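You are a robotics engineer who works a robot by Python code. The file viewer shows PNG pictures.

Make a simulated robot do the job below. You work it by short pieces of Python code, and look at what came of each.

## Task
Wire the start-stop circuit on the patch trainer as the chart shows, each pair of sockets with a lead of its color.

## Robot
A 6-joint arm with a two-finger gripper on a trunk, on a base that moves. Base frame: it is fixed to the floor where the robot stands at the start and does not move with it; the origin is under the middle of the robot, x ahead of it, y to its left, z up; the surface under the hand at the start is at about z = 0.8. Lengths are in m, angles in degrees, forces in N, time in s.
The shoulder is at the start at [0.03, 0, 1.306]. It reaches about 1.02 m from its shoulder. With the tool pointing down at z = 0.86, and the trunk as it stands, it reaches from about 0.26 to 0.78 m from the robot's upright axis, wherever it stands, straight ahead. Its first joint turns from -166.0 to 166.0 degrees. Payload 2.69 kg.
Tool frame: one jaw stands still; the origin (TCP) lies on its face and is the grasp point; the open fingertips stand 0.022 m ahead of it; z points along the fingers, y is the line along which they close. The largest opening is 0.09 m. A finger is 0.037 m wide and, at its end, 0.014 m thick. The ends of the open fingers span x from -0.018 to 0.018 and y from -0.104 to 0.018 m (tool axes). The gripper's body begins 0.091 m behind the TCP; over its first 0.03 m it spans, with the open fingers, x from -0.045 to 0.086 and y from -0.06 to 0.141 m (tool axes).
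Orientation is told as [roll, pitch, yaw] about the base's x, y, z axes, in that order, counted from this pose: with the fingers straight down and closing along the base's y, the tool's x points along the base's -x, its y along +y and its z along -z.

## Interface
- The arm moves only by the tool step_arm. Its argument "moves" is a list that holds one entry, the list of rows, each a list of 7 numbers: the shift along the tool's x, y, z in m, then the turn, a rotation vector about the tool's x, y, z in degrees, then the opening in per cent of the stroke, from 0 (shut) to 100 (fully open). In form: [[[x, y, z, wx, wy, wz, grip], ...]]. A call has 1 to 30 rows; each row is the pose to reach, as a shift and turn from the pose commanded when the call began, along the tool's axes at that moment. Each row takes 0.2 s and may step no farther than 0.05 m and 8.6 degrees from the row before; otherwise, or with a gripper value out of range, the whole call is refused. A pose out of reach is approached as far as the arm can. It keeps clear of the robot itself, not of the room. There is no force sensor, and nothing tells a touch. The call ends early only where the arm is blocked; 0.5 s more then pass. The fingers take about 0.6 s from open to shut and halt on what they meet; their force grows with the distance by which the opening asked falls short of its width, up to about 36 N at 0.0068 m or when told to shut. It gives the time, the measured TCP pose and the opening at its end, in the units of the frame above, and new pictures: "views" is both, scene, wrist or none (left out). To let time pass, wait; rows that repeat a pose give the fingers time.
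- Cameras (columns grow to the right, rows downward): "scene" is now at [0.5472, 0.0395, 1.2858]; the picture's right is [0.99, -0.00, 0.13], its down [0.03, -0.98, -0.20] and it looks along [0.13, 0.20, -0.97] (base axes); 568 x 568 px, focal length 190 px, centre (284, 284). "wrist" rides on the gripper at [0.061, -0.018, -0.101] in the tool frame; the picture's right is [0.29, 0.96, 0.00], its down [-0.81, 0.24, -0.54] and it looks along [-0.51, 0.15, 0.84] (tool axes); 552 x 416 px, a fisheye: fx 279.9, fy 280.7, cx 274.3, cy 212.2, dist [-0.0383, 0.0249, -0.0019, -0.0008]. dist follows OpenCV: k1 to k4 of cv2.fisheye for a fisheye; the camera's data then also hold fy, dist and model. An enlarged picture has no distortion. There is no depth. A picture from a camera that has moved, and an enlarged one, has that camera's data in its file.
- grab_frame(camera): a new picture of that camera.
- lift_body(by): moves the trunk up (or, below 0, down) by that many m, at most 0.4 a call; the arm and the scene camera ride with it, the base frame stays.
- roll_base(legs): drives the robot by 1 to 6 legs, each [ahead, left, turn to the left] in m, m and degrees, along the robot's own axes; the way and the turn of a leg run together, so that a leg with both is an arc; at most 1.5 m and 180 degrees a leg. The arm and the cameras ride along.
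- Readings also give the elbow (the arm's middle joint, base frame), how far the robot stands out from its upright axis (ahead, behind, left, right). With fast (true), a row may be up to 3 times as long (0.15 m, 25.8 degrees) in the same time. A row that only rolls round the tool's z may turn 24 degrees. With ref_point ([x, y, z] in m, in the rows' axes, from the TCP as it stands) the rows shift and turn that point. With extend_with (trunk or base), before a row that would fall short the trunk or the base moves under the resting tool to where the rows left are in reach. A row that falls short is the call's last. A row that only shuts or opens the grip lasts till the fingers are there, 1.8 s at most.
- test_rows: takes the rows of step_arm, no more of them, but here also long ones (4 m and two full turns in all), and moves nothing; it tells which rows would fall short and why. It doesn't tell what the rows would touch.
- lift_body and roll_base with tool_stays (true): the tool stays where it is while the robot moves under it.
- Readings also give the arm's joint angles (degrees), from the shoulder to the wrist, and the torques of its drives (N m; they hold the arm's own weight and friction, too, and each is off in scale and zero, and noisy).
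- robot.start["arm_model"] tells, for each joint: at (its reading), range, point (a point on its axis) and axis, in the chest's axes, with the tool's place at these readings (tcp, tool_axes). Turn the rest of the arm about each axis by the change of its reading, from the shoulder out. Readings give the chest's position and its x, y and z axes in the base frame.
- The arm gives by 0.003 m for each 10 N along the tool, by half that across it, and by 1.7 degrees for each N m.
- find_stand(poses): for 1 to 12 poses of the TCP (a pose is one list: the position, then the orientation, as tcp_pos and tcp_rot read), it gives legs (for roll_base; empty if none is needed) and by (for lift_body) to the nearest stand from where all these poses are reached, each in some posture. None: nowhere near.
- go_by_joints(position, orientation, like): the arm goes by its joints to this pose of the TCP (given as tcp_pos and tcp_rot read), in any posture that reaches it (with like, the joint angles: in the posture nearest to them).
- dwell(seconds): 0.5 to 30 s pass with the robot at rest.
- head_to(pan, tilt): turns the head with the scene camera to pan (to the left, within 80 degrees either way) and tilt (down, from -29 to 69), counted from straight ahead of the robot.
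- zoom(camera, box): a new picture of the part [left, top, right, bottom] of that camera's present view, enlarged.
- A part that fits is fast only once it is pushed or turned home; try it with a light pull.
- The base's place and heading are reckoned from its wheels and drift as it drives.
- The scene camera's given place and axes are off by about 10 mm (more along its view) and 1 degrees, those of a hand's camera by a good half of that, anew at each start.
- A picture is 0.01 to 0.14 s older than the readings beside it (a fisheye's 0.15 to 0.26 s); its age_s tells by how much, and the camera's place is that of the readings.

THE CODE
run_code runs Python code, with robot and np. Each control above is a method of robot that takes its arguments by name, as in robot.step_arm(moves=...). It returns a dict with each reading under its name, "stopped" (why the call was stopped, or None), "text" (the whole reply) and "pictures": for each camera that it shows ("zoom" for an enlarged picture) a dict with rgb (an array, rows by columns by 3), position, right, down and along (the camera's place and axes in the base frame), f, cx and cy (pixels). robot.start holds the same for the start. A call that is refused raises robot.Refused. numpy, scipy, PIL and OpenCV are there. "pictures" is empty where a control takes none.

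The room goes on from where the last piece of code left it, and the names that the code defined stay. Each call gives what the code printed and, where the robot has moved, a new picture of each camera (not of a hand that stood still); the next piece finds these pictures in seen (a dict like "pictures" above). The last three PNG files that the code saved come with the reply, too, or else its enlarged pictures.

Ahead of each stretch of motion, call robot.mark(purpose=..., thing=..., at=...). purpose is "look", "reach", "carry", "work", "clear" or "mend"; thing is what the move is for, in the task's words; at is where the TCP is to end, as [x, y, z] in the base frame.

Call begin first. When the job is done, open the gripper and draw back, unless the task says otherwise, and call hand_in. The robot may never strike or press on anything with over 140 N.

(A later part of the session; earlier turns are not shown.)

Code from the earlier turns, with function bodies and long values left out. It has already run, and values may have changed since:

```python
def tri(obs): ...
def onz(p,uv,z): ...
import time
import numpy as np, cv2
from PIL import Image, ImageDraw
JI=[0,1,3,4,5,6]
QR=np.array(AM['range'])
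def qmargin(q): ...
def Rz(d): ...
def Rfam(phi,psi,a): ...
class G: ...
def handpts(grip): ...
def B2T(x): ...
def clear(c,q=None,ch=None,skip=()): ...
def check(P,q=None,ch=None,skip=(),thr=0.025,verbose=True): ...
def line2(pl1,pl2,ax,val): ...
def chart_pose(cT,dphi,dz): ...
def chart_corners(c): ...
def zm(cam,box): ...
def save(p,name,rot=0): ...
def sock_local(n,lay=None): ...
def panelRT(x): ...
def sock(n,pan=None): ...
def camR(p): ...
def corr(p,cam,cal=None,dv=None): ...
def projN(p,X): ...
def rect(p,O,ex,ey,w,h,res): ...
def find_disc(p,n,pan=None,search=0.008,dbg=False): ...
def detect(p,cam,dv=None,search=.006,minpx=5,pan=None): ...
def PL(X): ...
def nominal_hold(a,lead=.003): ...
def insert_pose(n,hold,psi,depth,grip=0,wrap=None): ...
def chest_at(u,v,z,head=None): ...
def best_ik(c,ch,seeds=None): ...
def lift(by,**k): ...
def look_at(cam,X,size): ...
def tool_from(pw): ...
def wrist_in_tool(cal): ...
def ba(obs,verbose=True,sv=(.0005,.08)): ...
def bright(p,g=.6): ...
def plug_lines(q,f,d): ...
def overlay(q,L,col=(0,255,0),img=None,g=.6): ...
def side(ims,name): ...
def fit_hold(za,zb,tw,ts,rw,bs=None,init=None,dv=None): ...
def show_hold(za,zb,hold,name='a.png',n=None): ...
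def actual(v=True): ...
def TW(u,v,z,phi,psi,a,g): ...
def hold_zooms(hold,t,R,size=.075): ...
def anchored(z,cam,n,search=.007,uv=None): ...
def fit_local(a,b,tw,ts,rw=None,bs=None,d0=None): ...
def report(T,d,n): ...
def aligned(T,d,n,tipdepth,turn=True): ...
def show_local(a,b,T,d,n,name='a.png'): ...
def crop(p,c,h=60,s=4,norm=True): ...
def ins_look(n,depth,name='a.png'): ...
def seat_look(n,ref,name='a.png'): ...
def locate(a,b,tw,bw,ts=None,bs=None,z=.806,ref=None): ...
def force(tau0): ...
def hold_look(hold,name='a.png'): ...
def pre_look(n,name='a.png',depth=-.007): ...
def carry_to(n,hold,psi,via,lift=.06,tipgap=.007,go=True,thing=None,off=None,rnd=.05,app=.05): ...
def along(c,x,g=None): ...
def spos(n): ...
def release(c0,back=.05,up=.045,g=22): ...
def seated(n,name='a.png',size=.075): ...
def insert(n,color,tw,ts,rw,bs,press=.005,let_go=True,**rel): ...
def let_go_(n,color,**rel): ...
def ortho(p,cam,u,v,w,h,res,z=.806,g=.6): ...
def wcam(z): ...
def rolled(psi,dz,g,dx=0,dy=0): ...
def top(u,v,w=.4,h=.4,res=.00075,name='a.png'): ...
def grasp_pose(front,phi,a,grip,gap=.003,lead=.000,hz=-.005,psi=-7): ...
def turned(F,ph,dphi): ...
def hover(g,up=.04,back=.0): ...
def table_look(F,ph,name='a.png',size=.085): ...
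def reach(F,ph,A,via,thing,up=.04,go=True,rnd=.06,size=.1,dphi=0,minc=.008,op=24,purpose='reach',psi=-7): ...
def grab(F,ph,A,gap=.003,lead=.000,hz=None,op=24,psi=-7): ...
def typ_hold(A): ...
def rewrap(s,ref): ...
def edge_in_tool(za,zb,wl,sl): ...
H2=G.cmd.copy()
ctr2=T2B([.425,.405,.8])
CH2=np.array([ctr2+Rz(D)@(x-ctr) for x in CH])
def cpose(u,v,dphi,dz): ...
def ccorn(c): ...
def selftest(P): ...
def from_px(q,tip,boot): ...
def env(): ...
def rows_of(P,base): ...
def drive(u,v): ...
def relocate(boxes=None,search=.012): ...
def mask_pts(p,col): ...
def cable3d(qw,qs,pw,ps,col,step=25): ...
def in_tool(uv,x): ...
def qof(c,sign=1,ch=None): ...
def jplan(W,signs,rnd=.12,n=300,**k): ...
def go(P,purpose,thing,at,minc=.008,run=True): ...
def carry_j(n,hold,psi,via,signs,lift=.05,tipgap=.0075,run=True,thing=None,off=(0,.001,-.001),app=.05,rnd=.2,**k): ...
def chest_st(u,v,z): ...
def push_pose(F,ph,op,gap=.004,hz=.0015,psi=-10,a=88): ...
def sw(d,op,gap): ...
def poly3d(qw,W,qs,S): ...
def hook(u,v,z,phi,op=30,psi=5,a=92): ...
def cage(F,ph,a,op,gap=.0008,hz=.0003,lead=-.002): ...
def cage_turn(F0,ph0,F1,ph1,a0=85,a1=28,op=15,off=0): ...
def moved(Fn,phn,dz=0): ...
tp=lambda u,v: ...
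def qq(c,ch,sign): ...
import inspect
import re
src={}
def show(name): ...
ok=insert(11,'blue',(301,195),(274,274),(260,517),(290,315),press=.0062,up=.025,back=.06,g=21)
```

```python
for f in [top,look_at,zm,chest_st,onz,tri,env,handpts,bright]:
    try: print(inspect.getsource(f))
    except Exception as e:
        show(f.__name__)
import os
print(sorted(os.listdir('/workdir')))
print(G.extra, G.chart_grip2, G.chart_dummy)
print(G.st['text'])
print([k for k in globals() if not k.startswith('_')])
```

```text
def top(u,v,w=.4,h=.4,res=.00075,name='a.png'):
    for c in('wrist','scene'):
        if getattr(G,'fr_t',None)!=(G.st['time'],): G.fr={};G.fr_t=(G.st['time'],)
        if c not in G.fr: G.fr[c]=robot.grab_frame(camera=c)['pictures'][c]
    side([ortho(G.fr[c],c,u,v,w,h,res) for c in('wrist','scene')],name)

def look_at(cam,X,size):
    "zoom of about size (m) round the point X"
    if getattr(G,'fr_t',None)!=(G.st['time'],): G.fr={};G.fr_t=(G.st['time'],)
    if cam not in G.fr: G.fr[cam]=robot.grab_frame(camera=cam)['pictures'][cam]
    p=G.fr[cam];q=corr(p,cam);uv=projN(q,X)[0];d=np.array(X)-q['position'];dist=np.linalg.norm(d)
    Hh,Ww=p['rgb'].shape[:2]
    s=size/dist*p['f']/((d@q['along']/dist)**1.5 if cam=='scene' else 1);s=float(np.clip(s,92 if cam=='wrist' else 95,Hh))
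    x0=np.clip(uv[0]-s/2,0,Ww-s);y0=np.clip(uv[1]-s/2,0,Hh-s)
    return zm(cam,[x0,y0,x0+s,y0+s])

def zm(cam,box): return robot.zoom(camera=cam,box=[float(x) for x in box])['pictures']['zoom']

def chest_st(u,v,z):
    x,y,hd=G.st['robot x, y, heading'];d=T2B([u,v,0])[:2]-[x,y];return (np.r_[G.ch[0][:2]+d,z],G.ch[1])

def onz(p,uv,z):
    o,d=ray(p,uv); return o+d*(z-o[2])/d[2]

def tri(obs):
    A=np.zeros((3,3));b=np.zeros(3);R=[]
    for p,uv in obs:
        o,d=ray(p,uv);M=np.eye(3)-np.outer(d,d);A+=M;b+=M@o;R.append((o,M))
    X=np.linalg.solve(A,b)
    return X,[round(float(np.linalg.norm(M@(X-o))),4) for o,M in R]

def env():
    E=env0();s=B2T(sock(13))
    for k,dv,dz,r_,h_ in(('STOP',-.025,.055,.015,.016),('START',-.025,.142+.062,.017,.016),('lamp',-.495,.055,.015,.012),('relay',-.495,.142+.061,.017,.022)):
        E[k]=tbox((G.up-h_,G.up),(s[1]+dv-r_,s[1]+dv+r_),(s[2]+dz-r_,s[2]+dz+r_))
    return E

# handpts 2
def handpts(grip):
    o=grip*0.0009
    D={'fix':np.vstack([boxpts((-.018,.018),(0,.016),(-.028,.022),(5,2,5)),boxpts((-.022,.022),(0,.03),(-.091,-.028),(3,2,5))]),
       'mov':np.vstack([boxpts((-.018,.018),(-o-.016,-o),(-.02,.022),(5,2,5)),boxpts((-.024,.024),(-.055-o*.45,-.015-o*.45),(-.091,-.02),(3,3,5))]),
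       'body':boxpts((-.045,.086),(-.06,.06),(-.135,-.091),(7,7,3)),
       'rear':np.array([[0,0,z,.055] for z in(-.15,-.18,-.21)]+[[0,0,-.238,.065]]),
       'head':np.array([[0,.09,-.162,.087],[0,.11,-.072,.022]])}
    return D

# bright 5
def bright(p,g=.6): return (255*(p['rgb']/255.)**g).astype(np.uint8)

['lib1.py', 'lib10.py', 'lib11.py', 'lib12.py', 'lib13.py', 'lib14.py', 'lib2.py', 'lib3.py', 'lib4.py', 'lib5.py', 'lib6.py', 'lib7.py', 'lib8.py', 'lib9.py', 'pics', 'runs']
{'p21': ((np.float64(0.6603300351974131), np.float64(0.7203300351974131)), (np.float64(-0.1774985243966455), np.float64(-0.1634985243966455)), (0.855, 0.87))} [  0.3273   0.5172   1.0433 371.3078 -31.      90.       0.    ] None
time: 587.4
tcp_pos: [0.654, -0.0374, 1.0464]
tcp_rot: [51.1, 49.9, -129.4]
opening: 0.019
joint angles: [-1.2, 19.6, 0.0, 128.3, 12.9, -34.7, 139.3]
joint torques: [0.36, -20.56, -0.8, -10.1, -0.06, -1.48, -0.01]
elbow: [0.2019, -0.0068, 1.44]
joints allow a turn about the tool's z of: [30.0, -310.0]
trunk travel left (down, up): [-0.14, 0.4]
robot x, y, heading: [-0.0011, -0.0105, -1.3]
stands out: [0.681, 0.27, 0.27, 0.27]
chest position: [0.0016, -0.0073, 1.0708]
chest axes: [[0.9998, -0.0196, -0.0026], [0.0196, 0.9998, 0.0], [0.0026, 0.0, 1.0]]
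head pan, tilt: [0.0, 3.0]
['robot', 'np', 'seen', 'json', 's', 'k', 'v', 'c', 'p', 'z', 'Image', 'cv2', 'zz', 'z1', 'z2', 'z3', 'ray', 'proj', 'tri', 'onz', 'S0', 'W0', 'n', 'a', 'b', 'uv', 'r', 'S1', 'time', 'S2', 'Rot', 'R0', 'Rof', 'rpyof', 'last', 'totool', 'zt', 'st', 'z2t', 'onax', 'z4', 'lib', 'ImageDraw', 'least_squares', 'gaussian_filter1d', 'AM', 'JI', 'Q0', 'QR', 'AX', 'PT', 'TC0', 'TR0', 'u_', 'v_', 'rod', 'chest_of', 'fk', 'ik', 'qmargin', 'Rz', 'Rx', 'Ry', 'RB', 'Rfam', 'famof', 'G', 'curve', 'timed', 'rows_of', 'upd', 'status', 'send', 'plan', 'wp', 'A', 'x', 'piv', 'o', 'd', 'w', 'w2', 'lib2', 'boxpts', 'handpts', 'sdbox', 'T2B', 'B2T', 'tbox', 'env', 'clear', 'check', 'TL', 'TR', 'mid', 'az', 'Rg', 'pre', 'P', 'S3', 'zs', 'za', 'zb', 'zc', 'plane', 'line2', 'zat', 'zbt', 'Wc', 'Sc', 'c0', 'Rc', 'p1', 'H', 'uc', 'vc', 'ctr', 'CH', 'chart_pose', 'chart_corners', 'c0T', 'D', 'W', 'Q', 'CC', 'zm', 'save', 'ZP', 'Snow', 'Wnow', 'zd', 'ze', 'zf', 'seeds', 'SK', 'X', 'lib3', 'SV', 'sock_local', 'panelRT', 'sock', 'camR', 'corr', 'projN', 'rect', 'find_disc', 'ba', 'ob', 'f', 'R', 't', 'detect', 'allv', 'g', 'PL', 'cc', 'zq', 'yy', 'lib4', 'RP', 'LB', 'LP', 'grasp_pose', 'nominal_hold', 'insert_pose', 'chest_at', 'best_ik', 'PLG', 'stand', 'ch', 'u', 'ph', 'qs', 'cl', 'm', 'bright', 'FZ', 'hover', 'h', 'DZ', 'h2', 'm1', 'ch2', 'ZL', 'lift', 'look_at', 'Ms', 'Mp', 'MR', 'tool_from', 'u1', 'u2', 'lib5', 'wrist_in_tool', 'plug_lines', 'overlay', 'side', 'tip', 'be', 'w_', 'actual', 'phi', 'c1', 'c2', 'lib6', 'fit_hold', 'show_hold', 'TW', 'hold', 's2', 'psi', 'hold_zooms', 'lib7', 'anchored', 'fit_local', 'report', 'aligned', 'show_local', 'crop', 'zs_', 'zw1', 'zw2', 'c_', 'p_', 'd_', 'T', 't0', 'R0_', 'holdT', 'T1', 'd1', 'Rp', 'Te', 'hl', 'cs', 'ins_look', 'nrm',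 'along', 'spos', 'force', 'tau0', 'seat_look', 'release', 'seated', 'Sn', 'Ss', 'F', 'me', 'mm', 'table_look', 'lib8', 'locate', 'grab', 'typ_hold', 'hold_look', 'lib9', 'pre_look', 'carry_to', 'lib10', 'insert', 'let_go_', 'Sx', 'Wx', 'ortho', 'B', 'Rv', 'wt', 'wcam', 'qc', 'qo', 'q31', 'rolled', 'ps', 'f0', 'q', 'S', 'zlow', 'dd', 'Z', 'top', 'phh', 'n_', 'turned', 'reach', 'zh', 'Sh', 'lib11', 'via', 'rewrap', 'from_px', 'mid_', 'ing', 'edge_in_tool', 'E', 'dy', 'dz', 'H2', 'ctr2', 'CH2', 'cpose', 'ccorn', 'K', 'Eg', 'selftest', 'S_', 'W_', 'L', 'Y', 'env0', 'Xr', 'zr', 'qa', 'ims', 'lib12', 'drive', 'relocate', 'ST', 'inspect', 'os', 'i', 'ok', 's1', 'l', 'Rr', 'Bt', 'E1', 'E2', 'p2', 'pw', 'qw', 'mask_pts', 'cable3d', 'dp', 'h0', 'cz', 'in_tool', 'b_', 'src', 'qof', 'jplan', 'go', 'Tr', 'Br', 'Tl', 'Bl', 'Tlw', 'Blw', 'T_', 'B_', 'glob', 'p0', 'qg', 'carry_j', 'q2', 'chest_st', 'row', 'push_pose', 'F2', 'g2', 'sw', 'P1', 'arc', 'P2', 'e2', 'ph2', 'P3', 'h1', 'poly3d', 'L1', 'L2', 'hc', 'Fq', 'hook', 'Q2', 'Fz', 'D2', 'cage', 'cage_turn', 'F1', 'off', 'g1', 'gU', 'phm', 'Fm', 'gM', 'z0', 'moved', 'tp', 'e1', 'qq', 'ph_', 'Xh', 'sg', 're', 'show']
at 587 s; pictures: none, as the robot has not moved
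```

```python
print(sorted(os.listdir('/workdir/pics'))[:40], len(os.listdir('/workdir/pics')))
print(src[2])
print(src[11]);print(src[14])
S0=robot.start['pictures']['scene'];Image.fromarray(S0['rgb']).save('a.png')
p=robot.grab_frame(camera='scene')['pictures']['scene'];Image.fromarray(bright(p,.7)).save('b.png')
```

```text
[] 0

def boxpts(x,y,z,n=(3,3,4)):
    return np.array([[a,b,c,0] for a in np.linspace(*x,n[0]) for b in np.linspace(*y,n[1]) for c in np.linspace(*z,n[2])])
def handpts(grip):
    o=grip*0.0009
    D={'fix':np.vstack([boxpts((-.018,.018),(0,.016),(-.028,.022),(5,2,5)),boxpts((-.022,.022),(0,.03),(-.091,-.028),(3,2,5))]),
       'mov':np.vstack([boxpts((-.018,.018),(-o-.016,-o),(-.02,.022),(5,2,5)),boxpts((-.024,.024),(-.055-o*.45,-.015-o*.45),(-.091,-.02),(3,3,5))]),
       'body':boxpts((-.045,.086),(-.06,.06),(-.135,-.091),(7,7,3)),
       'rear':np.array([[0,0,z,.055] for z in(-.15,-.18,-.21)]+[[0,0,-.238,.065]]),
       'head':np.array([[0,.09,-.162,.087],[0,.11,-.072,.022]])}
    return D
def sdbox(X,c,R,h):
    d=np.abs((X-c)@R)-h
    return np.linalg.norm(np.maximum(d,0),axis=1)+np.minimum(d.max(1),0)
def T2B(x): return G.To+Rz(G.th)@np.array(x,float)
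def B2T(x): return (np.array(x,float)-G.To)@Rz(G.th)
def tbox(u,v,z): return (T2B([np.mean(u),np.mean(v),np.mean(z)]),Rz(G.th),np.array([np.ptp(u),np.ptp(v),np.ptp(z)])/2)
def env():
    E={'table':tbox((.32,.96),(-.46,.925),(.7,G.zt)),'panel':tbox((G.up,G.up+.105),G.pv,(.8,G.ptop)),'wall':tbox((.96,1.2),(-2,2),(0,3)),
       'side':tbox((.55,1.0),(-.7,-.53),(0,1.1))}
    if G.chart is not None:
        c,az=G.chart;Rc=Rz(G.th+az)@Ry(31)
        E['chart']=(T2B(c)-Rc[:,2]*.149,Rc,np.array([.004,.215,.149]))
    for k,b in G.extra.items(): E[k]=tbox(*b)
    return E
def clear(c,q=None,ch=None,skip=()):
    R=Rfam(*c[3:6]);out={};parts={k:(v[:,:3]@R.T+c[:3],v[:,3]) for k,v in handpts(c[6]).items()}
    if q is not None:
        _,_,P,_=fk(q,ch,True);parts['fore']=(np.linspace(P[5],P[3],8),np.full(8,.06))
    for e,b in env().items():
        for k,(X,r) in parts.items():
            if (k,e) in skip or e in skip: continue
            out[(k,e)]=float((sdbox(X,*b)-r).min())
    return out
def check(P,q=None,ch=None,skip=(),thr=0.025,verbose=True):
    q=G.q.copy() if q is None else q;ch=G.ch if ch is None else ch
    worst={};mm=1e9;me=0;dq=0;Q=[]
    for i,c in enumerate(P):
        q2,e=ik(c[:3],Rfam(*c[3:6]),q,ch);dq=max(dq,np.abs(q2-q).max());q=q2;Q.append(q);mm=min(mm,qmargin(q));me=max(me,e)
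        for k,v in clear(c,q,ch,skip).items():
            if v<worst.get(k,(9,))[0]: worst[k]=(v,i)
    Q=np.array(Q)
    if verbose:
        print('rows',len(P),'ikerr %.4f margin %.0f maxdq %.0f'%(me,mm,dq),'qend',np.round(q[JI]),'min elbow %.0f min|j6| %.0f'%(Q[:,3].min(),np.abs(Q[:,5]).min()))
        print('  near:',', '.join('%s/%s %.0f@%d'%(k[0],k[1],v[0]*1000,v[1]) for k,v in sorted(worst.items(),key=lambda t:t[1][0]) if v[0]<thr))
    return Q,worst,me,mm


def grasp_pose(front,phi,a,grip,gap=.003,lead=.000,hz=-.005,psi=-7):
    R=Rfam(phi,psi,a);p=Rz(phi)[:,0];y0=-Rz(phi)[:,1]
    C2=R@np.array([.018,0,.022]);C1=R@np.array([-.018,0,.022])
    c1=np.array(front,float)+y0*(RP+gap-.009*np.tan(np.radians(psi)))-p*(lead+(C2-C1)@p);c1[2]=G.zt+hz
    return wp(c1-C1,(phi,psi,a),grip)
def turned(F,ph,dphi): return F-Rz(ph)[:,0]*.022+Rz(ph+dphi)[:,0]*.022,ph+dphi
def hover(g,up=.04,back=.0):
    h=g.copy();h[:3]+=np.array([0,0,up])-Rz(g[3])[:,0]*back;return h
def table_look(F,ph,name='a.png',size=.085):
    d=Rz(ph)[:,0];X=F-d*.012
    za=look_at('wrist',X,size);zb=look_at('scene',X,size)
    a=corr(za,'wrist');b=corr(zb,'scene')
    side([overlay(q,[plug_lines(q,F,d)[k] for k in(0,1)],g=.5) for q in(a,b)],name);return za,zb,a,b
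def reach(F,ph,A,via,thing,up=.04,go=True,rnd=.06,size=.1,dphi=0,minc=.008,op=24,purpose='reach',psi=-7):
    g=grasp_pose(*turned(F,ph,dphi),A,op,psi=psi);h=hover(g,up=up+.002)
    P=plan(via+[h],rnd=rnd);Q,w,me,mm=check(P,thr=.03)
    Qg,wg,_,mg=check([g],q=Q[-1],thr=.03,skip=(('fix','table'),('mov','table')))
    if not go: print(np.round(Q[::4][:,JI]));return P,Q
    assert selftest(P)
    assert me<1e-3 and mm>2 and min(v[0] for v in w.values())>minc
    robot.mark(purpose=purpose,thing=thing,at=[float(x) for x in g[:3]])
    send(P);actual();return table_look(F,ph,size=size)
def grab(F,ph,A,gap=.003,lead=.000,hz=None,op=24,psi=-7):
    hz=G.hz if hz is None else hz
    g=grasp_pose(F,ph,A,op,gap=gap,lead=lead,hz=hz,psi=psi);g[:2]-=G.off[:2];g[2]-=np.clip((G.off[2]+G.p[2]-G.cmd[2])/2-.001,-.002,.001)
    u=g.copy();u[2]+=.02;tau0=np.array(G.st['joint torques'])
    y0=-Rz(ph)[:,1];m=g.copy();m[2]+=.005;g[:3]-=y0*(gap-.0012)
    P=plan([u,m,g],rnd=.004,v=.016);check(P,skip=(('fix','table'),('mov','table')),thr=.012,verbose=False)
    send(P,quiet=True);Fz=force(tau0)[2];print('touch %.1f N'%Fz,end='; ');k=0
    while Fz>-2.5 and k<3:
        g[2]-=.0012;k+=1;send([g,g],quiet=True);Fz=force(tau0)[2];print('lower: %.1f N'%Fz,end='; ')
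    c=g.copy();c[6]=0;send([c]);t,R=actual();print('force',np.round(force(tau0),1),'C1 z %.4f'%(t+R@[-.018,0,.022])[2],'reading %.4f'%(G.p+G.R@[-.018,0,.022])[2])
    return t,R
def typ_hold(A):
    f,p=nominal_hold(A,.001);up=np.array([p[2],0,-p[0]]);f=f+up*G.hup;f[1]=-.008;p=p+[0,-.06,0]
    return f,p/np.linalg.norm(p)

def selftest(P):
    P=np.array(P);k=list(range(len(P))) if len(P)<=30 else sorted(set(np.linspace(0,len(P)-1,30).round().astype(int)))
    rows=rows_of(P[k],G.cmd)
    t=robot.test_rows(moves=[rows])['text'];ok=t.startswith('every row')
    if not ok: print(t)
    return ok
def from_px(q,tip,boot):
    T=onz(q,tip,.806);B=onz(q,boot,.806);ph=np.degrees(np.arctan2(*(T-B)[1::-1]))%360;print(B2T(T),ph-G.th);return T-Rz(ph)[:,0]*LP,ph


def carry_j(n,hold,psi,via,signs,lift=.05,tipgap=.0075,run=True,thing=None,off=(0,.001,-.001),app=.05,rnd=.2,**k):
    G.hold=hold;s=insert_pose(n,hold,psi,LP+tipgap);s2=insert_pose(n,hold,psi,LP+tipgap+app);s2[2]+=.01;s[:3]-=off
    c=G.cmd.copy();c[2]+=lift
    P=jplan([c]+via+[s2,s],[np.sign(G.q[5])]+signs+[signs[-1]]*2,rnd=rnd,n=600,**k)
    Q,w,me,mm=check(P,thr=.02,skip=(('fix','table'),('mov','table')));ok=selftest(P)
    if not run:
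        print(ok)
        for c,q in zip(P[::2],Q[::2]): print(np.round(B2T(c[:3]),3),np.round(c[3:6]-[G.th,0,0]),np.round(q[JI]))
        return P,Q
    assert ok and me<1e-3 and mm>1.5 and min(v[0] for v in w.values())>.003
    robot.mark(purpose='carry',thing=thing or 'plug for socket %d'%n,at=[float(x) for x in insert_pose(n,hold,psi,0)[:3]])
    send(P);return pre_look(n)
at 587 s; pictures: a.png, b.png
```

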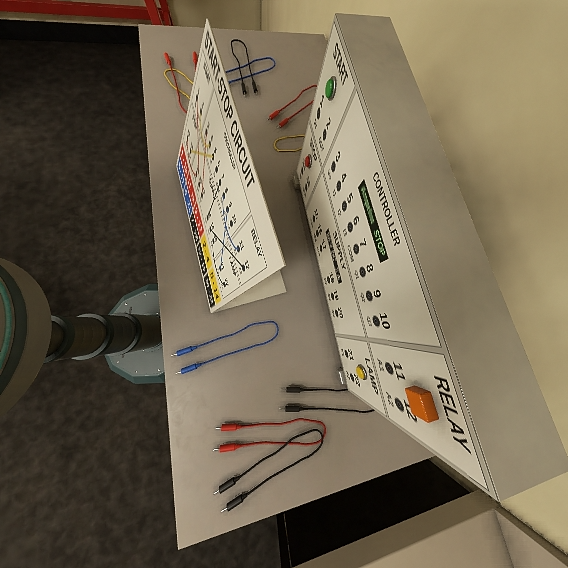

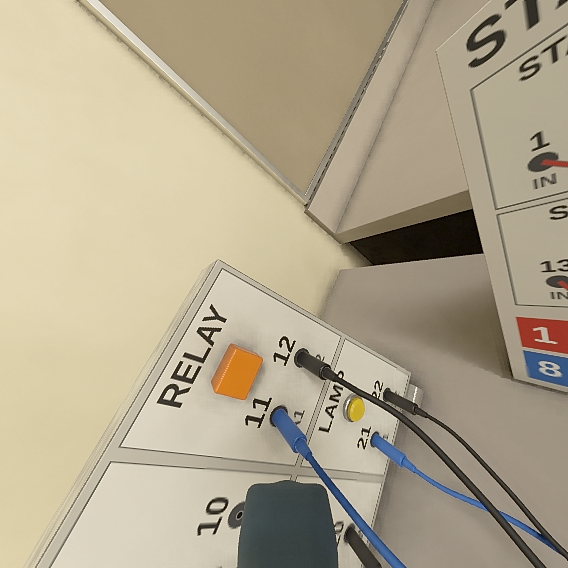

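```python
print(G.To,G.th,G.pan);print(G.pans if len(str(G.pans))<1500 else type(G.pans))
print('QR',np.array(QR))
print('home corners (current table frame, uncorrected)\n',ccorn(G.chart_home))
print('park corners\n',ccorn(G.chart_park2))
for nm,c in(('park',G.chart_park2),('home',G.chart_home),('near',cpose(.39,.2,-88,0)),('mid',cpose(.40,-.1,-130,.1))):
    for z in(1.07,1.17,1.27,1.37):
        ch=chest_st(0,-.01,z)
        print(nm,z,[(np.round(q[JI]).astype(int).tolist(),round(qmargin(q))) for q in best_ik(c,ch) if q[3]>0])
for e in G.log:
    pass
# earlier carries of the chart from the log
for i,e in enumerate(G.log):
    c=e[0]
    if abs(c[5]-90)<2 and abs(c[4]+31)<3: print(i,np.round(B2T(c[:3]),3),np.round(c[3:]),np.round(np.array(e[3])[JI]),e[5])
```

```text
[ 0.0011 -0.0017  0.    ] 10.736624382131467 [ 0.7023  0.1715  0.8631 10.7634  0.03    0.0166]
{0: array([ 0.7004,  0.1764,  0.8631, 11.0267,  0.03  ,  0.0166])}
QR [[-164.  164.]
 [ -84.  118.]
 [   0.    0.]
 [   2.  147.]
 [-164.  164.]
 [-115.  115.]
 [-172.  172.]]
home corners (current table frame, uncorrected)
 [[ 0.4419 -0.0175  0.803 ]
 [ 0.3932  0.4057  0.803 ]
 [ 0.6337  0.0046  0.803 ]
 [ 0.5849  0.4278  0.803 ]
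 [ 0.5441  0.4332  1.0593]
 [ 0.5932  0.0067  1.0584]]
park corners
 [[ 0.2151 -0.2918  0.803 ]
 [ 0.641  -0.2875  0.803 ]
 [ 0.217  -0.4848  0.803 ]
 [ 0.643  -0.4805  0.803 ]
 [ 0.6525 -0.4405  1.0593]
 [ 0.2233 -0.4448  1.0584]]
park 1.07 [([41, 43, 66, 18, 96, -56], 19), ([41, 43, 66, -162, -96, 124], 2)]
park 1.17 [([41, 49, 72, 18, 85, -59], 30), ([41, 49, 72, -162, -85, 121], 2)]
park 1.27 [([41, 57, 73, 18, 77, -62], 38), ([41, 57, 73, -162, -77, 118], 2)]
park 1.37 [([41, 67, 70, 19, 70, -64], 45), ([41, 67, 70, -161, -70, 116], 3)]
home 1.07 [([-32, 46, 61, 7, 103, -76], 12), ([-32, 46, 61, -173, -103, 104], -9)]
home 1.17 [([-32, 51, 67, 7, 92, -78], 23), ([-32, 51, 67, -173, -92, 102], -9)]
home 1.27 [([-32, 59, 69, 7, 83, -79], 32), ([-32, 59, 69, -173, -83, 101], -9)]
home 1.37 [([-32, 69, 65, 7, 76, -80], 39), ([-32, 69, 65, -173, -76, 100], -9)]
near 1.07 [([-35, 29, 93, 10, 88, -72], 27), ([-35, 29, 93, -170, -88, 108], -6)]
near 1.17 [([-35, 36, 97, 11, 76, -75], 39), ([-35, 36, 97, -169, -76, 105], -5)]
near 1.27 [([-35, 45, 98, 12, 66, -77], 49), ([-35, 45, 98, -169, -66, 103], -5)]
near 1.37 [([-35, 57, 96, 12, 58, -79], 51), ([-35, 57, 96, -168, -58, 101], -4)]
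mid 1.07 [([9, 19, 92, 10, 99, -72], 16), ([9, 19, 92, -170, -99, 108], -6)]
mid 1.17 [([9, 24, 100, 10, 86, -74], 29), ([9, 24, 100, -170, -86, 106], -6)]
mid 1.27 [([9, 32, 105, 10, 73, -77], 42), ([9, 32, 105, -170, -73, 103], -6)]
mid 1.37 [([9, 42, 106, 11, 62, -79], 41), ([9, 42, 106, -169, -62, 101], -5)]
0 [0.589 0.219 1.129] [287. -31.  90.  45.] [-30.  59.  60.   6.  92. -79.] 0.0397
1 [0.548 0.214 1.049] [287. -31.  90.  30.] [-31.  60.  72.   7.  78. -80.] 0.0268
2 [0.553 0.215 1.046] [287. -31.  90.   0.] [-31.  60.  71.   7.  78. -80.] 0.003
3 [0.553 0.215 1.056] [287. -31.  90.   0.] [-31.  59.  71.   7.  79. -80.] 0.003
4 [0.417 0.448 1.058] [371. -31.  90.   0.] [ -67.   61.   68.  -17.   78. -116.] 0.003
5 [0.417 0.448 1.046] [371. -31.  90.   0.] [ -67.   62.   69.  -17.   77. -116.] 0.003
6 [0.417 0.484 1.13 ] [371. -31.  90.  35.] [ -68.   59.   59.  -16.   88. -118.] 0.0309
76 [0.417 0.479 1.115] [371. -31.  90.  35.] [ -68.   51.   52.  -17.  102. -123.] 0.0307
77 [0.417 0.449 1.043] [371. -31.  90.   0.] [ -67.   50.   67.  -17.   90. -120.] 0.0027
78 [ 0.418 -0.418  1.132] [197. -31.  90.   0.] [ -58.   40.   65.   -7.  105. -103.] 0.0027
79 [ 0.416 -0.428  1.178] [191. -31.  90.   0.] [ 44.  46.  72.  17.  88. -60.] 0.0027
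80 [ 0.434 -0.426  1.046] [191. -31.  90.   0.] [ 42.  48.  70.  18.  88. -59.] 0.0027
81 [ 0.435 -0.458  1.121] [191. -31.  90.  32.] [ 44.  49.  56.  17. 100. -56.] 0.0289
at 587 s; pictures: none, as the robot has not moved
```

```python
def fixframe(c):
    "a pose noted before the drives, in today's base frame"
    p0,p1=G.pans[0],G.pan;d=p1[3]-p0[3];c=c.copy();c[:3]=np.r_[p1[:2],0]+Rz(d)@(c[:3]-np.r_[p0[:2],0]);c[3]+=d;return c
HOME=fixframe(G.chart_home);PARK=fixframe(G.chart_park2)
print('home',B2T(HOME[:3]),HOME[3]-G.th,'\n',ccorn(HOME),'\npark',B2T(PARK[:3]),PARK[3]-G.th,'\n',ccorn(PARK))
# dry run with the trunk 0.2 higher
sav=(G.cmd.copy(),G.ch)
for dz in(0,.05,.1,.2):
    c=G.cmd.copy();c[2]+=dz;cl=clear(c);print(dz,sorted([(round(v,3),k) for k,v in cl.items()])[:4])
G.cmd=G.cmd+np.r_[0,0,.2,0,0,0,0];G.ch=(G.ch[0]+[0,0,.2],G.ch[1])
try:
    Rg=Rfam(*PARK[3:6]);pre=PARK.copy();pre[:3]+=Rg@[0,.009,-.075];pre[6]=35
    pre2=pre.copy();pre2[:3]+=Rg@[0,0,-.05]
    P=jplan([pre2,pre],[1,1],rnd=.2,n=600)
    Q,w,me,mm=check(P,thr=.08)
    for c,q in zip(P[::2],Q[::2]): print(np.round(B2T(c[:3]),3),np.round(c[3:6]-[G.th,0,0]),np.round(q[JI]),np.round(B2T(c[:3]+Rfam(*c[3:6])@[0,.09,-.162]),2))
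finally:
    G.cmd,G.ch=sav
```

```text
home [0.5546 0.2102 1.0463] 276.3078395641726 
 [[ 0.4426 -0.0214  0.803 ]
 [ 0.3958  0.402   0.803 ]
 [ 0.6344 -0.0002  0.803 ]
 [ 0.5876  0.4232  0.803 ]
 [ 0.5468  0.4288  1.0593]
 [ 0.594   0.0021  1.0584]] 
park [ 0.4331 -0.4303  1.0463] 180.30783956417258 
 [[ 0.2145 -0.2946  0.803 ]
 [ 0.6405 -0.2924  0.803 ]
 [ 0.2155 -0.4876  0.803 ]
 [ 0.6415 -0.4854  0.803 ]
 [ 0.6513 -0.4454  1.0593]
 [ 0.222  -0.4477  1.0584]]
0 [(0.017, ('mov', 'p11')), (0.02, ('fix', 'p11')), (0.037, ('fix', 'p12')), (0.039, ('fix', 'relay'))]
0.05 [(0.045, ('fix', 'relay')), (0.05, ('mov', 'p11')), (0.052, ('mov', 'relay')), (0.057, ('mov', 'panel'))]
0.1 [(0.061, ('mov', 'panel')), (0.065, ('mov', 'relay')), (0.068, ('fix', 'relay')), (0.07, ('fix', 'panel'))]
0.2 [(0.119, ('mov', 'panel')), (0.134, ('fix', 'panel')), (0.137, ('mov', 'relay')), (0.15, ('fix', 'relay'))]
rows 26 ikerr 0.0000 margin 20 maxdq 9 qend [ 43.  56.  63.  17.  87. -60.] min elbow 62 min|j6| 2
  near: mov/chart 38@25, fix/chart 39@25, fix/panel 68@7, mov/panel 72@6, mov/relay 77@6
[ 0.635 -0.164  1.241] [ -2. -31.  30.] [ -0.  21. 127.  13. -33. 137.] [ 0.49 -0.19  1.36]
[ 0.644 -0.194  1.22 ] [  9. -39.  43.] [  3.  23. 122.  13. -24. 123.] [ 0.53 -0.21  1.36]
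[ 0.649 -0.23   1.198] [ 28. -43.  60.] [  6.  26. 116.  14. -13. 107.] [ 0.56 -0.24  1.36]
[ 0.648 -0.265  1.177] [ 48. -42.  77.] [ 10.  29. 109.  14.  -2.  90.] [ 0.6  -0.27  1.36]
[ 0.641 -0.298  1.16 ] [ 67. -36.  89.] [ 14.  32. 103.  14.   9.  74.] [ 0.62 -0.29  1.34]
[ 0.629 -0.331  1.146] [ 83. -28.  96.] [18. 36. 97. 15. 20. 57.] [ 0.63 -0.32  1.33]
[ 0.611 -0.361  1.136] [ 97. -21.  97.] [22. 39. 90. 15. 31. 39.] [ 0.64 -0.34  1.32]
[ 0.589 -0.389  1.13 ] [111. -15.  95.] [26. 42. 84. 15. 42. 22.] [ 0.63 -0.36  1.31]
[ 0.562 -0.414  1.128] [125. -13.  91.] [29. 45. 78. 16. 54.  5.] [ 0.6  -0.38  1.31]
[ 0.532 -0.436  1.13 ] [139. -15.  88.] [ 33.  48.  71.  16.  65. -12.] [ 0.57 -0.41  1.31]
[ 0.499 -0.455  1.135] [153. -19.  85.] [ 37.  51.  66.  16.  75. -29.] [ 0.53 -0.43  1.32]
[ 0.463 -0.466  1.134] [168. -25.  86.] [ 40.  54.  62.  17.  84. -45.] [ 0.48 -0.46  1.32]
[ 0.437 -0.463  1.119] [179. -30.  89.] [ 42.  56.  63.  17.  87. -58.] [ 0.44 -0.47  1.3 ]
at 587 s; pictures: none, as the robot has not moved
```

```python
robot.mark(purpose='reach',thing='chart',at=[float(x) for x in PARK[:3]])
r=lift(.2);actual()
p=robot.grab_frame(camera='scene')['pictures']['scene'];w=robot.grab_frame(camera='wrist')['pictures']['wrist']
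Rg=Rfam(*PARK[3:6]);pre=PARK.copy();pre[:3]+=Rg@[0,.009,-.075];pre[6]=35
pre2=pre.copy();pre2[:3]+=Rg@[0,0,-.05]
P=jplan([pre2,pre],[1,1],rnd=.2,n=600)
Q=go(P,'reach','chart',PARK,run=False)
```

```text
trunk moved 0.1997
t 590.4 tcp [ 0.6525 -0.0378  1.2453] err mm [-0.2  2.3  0.6] deg [-0.15 -0.38  0.56] open 0.019 q [ -1.  20. 128.  13. -35. 139.] chest z 1.2705 stop None
true-cmd mm [-1.8  2.4  1. ] deg [-0.16 -0.48  0.43]
rows 26 ikerr 0.0000 margin 20 maxdq 9 qend [ 43.  56.  63.  17.  87. -60.] min elbow 62 min|j6| 2
  near: 
True
[[ -0.  20. 127.  13. -33. 137.]
 [  3.  23. 122.  13. -24. 123.]
 [  6.  26. 116.  14. -13. 107.]
 [ 10.  29. 110.  14.  -2.  90.]
 [ 14.  32. 103.  14.   9.  74.]
 [ 18.  35.  97.  15.  20.  57.]
 [ 22.  39.  91.  15.  31.  39.]
 [ 26.  42.  84.  15.  42.  22.]
 [ 30.  45.  78.  16.  54.   5.]
 [ 33.  48.  72.  16.  65. -12.]
 [ 37.  51.  66.  16.  75. -29.]
 [ 41.  54.  62.  17.  84. -46.]
 [ 43.  56.  63.  17.  87. -58.]]
at 590 s; pictures: scene, wrist
```

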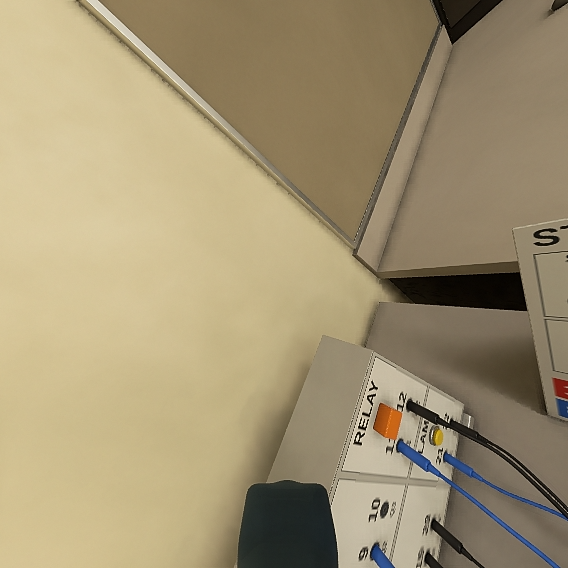

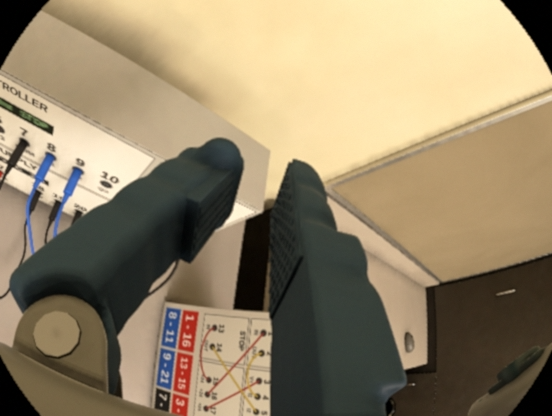

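```python
go(P,'reach','chart',PARK)
time.sleep(.5);G.fr_t=None;actual()
za=zm('wrist',[110,10,370,270]);zb=zm('scene',[200,400,368,568]);side([bright(za,.8),bright(zb,.8)],'a.png');print(za['rgb'].shape,zb['rgb'].shape)
```

```text
rows 26 ikerr 0.0000 margin 20 maxdq 9 qend [ 43.  56.  63.  17.  87. -60.] min elbow 62 min|j6| 2
  near: 
t 596.1 tcp [ 0.5142 -0.3725  1.1182] err mm [1.5 1.6 3. ] deg [-0.32 -0.47  0.05] open 0.0308 q [ 43.  54.  66.  17.  86. -60.] chest z 1.27 stop None
true-cmd mm [1.6 0.2 3.1] deg [-0.19 -0.32  0.09]
true-cmd mm [1.6 0.2 3.1] deg [-0.19 -0.32  0.09]
(552, 552, 3) (568, 568, 3)
at 596 s; pictures: scene, wrist, a.png
```

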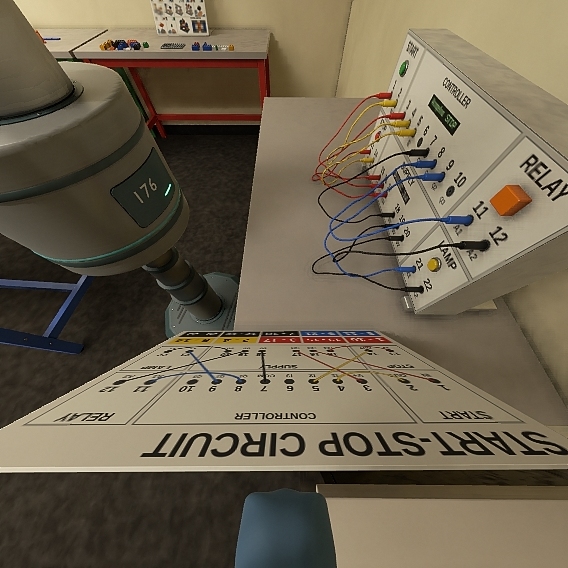

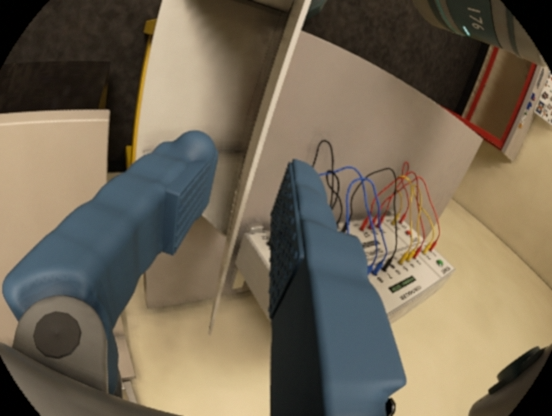

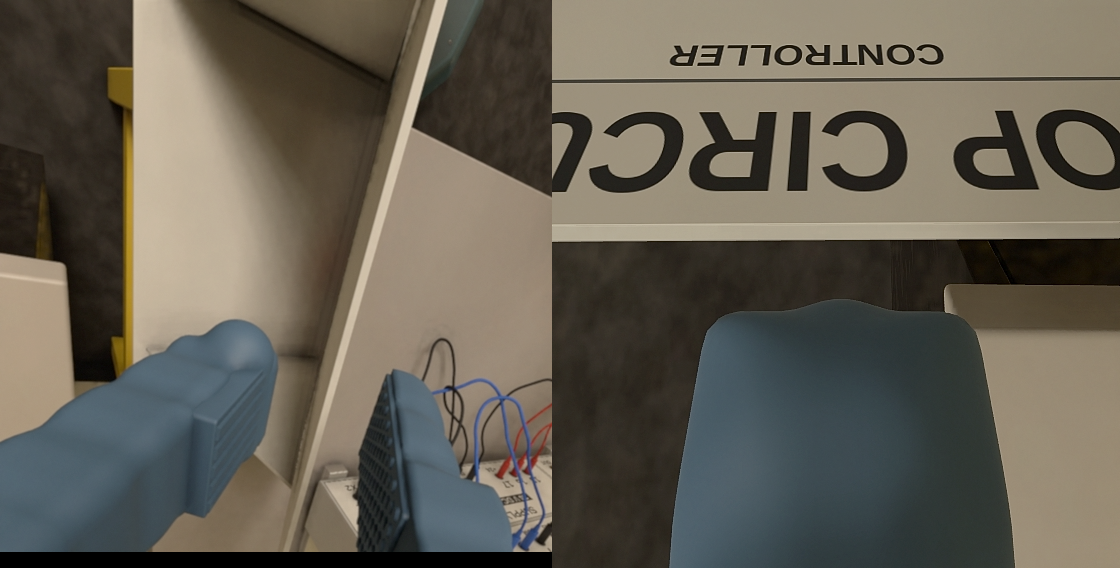

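```python
gw=za['rgb'].astype(float).mean(2);gs=zb['rgb'].astype(float).mean(2)
for y in(20,150,250,350,450): 
    x0=int(440-(y)*.278);print(y,x0-16,np.round(gw[y,x0-16:x0+16]).astype(int).tolist())
for x in(30,284,540): print(x,np.round(gs[215:246,x]).astype(int).tolist())
z1=zm('scene',[300,70,440,210]);z2=zm('scene',[340,130,500,290]);z3=zm('scene',[300,170,450,320])
side([bright(z1,.7),bright(z2,.7)],'a.png');side([bright(z3,.7),bright(zm('wrist',[300,130,460,290]),.8)],'b.png')
```

```text
20 418 [65, 66, 68, 70, 74, 76, 77, 77, 75, 76, 77, 108, 158, 183, 185, 185, 185, 184, 185, 184, 183, 186, 186, 151, 86, 54, 55, 55, 56, 57, 56, 58]
150 382 [76, 74, 75, 74, 76, 77, 78, 79, 77, 77, 76, 107, 156, 181, 181, 180, 181, 181, 180, 181, 182, 179, 150, 128, 124, 124, 123, 123, 123, 123, 123, 123]
250 354 [82, 81, 81, 83, 82, 83, 83, 83, 82, 82, 80, 96, 141, 174, 179, 177, 175, 176, 177, 177, 177, 154, 127, 121, 122, 121, 122, 120, 122, 120, 122, 122]
350 326 [82, 84, 85, 87, 87, 87, 87, 85, 86, 86, 85, 90, 125, 165, 174, 172, 172, 171, 170, 174, 158, 128, 118, 118, 119, 118, 119, 119, 119, 118, 118, 118]
450 298 [42, 53, 62, 63, 58, 54, 63, 74, 81, 84, 84, 83, 95, 124, 136, 137, 135, 134, 134, 131, 117, 112, 111, 111, 112, 111, 111, 110, 111, 112, 110, 109]
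30 [123, 122, 124, 124, 123, 124, 123, 123, 115, 162, 152, 158, 147, 149, 149, 150, 149, 151, 151, 151, 151, 151, 152, 150, 156, 148, 80, 22, 33, 32, 31]
284 [120, 119, 120, 119, 120, 120, 118, 119, 168, 149, 149, 144, 144, 145, 145, 145, 145, 144, 145, 144, 144, 145, 144, 150, 137, 10, 24, 26, 25, 26, 27]
540 [106, 106, 107, 107, 105, 100, 128, 134, 114, 107, 112, 112, 110, 110, 109, 112, 112, 113, 115, 114, 116, 118, 117, 79, 1, 4, 7, 7, 6, 7, 6]
at 596 s; pictures: a.png, b.png
```

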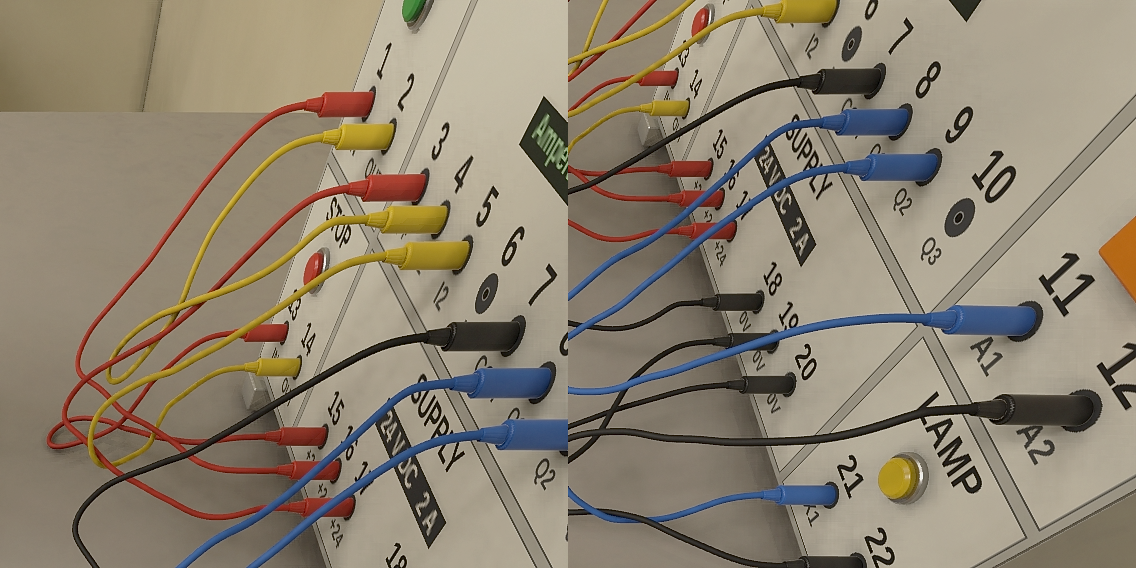

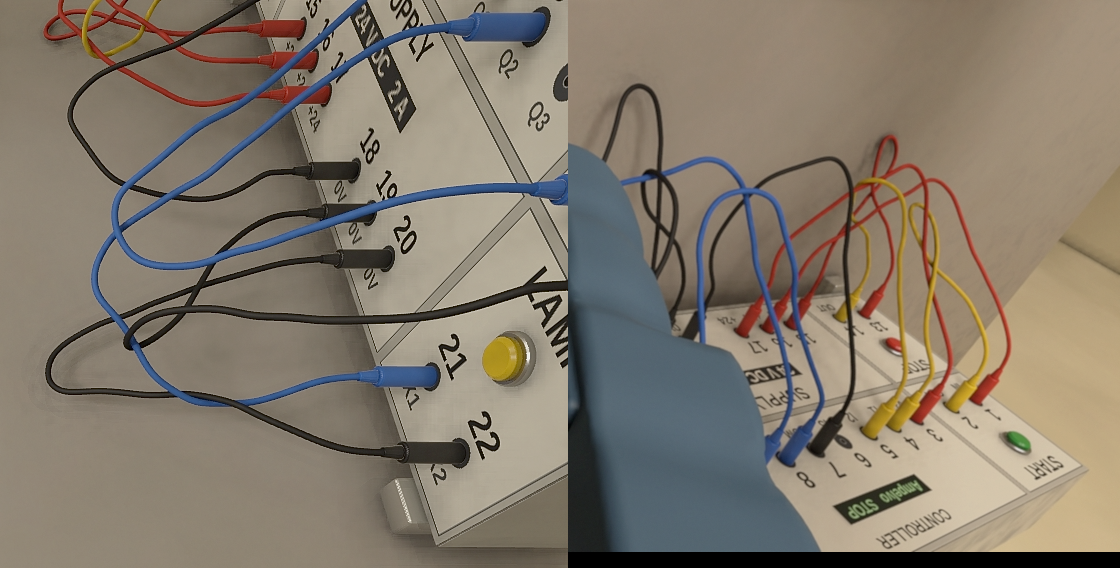

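```python
E=edge_in_tool(za,zb,((441.2,20),(375.3,250)),((30,223.4),(540,220.6)));print(np.round(E,4))
E2=edge_in_tool(za,zb,((429.5,20),(365.6,250)),((30,241),(540,238)));print(np.round(E2,4))
Rp=panelRT(G.pan)[0];tiles=[]
for n in sorted(G.done):
    X=sock(n)-Rp[:,0]*.015;z=look_at('scene',X,.05);q=corr(z,'scene');uv=projN(q,X)[0]
    s=abs(np.linalg.norm(projN(q,X+Rp[:,0]*.035)[0]-uv))
    im=Image.fromarray(bright(z,.7)).crop((uv[0]-s,uv[1]-s*.7,uv[0]+s,uv[1]+s*.7)).resize((280,196),Image.LANCZOS);ImageDraw.Draw(im).text((4,4),str(n),fill=(0,0,255));tiles.append(np.array(im))
Image.fromarray(np.vstack([np.hstack(tiles[i:i+5]) for i in range(0,20,5)])).save('a.png')
```

```text
[[-0.1    -0.012   0.0557]
 [ 0.     -0.0121  0.0551]
 [ 0.1    -0.0121  0.0545]]
[[-0.1    -0.0156  0.0559]
 [ 0.     -0.0153  0.055 ]
 [ 0.1    -0.0151  0.0541]]
at 596 s; pictures: a.png
```

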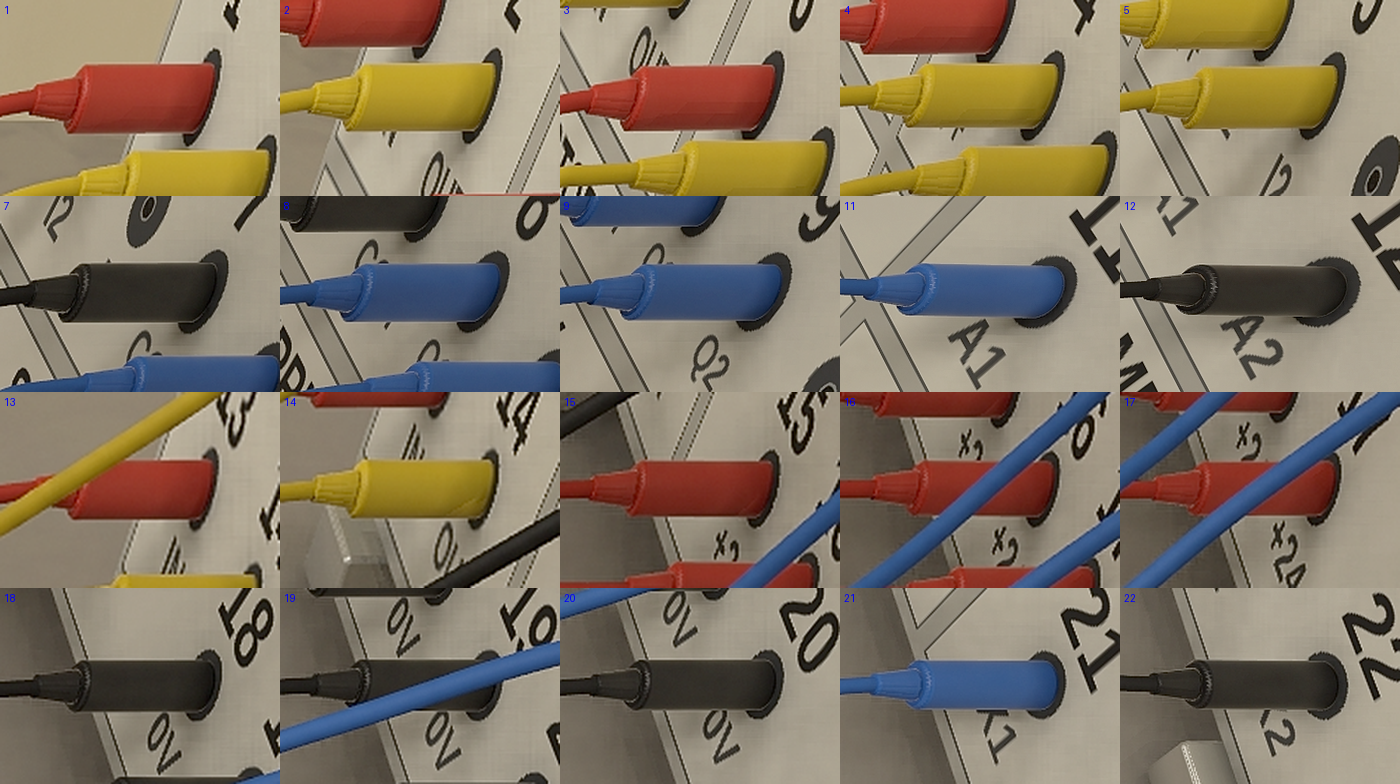

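```python
zw=zm('wrist',[300,130,460,290]);A_=corr(z1,'scene');B_=corr(zw,'wrist')
print('scene cam',B2T(A_['position']),'wrist cam',B2T(B_['position']))
for nm,s_,w_ in(('13-15',(48,442),(320,135)),('3-17',(63,425),(337,165)),('1-16',(78,370),(367,180)),('5-14',(90,440),(302,180)),('2-4',(108,375),(350,205)),('7-18',(75,520),(260,158))):
    X,e=tri([(A_,s_),(B_,w_)]);print(nm,B2T(X),e,'on table',B2T(onz(A_,s_,.803)))
C_=corr(z3,'scene')
for nm,s_,w_ in(('20-22',(48,375),(70,87)),('9-21',(95,280),(135,160)),('8-11',(115,225),(180,190))):
    X,e=tri([(C_,s_),(B_,w_)]);print(nm,B2T(X),e,'on table',B2T(onz(C_,s_,.803)))
zc=zm('wrist',[80,0,400,320]);zd=zm('wrist',[140,0,320,180]);side([bright(zc,.7),bright(zd,.7)],'a.png')
Image.fromarray(robot.start['pictures']['wrist']['rgb']).resize((1104,832),Image.LANCZOS).save('b.png')
```

```text
scene cam [ 0.4344 -0.4     1.221 ] wrist cam [ 0.3748 -0.5316  1.1939]
13-15 [0.5292 0.2451 0.8024] [0.0001, 0.0001] on table [0.5289 0.2442 0.803 ]
3-17 [0.5226 0.1389 0.884 ] [0.0001, 0.0001] on table [0.5437 0.2685 0.803 ]
1-16 [0.5382 0.2115 0.8822] [0.0014, 0.0014] on table [0.5638 0.3529 0.803 ]
5-14 [0.5539 0.1714 0.8499] [0.0038, 0.0038] on table [0.5658 0.2474 0.803 ]
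2-4 [0.556  0.1788 0.8964] [0.0001, 0.0001] on table [0.5911 0.3451 0.803 ]
7-18 [0.5333 0.0764 0.8529] [0.0024, 0.0024] on table [0.5445 0.143  0.803 ]
20-22 [ 0.5046 -0.1444  0.822 ] [0.0001, 0.0001] on table [ 0.5078 -0.1322  0.803 ]
9-21 [ 0.53   -0.1106  0.8756] [0.002, 0.002] on table [ 0.548  -0.0486  0.803 ]
8-11 [ 0.5343 -0.0994  0.9113] [0.0005, 0.0005] on table [0.5687 0.0061 0.803 ]
at 596 s; pictures: a.png, b.png
```

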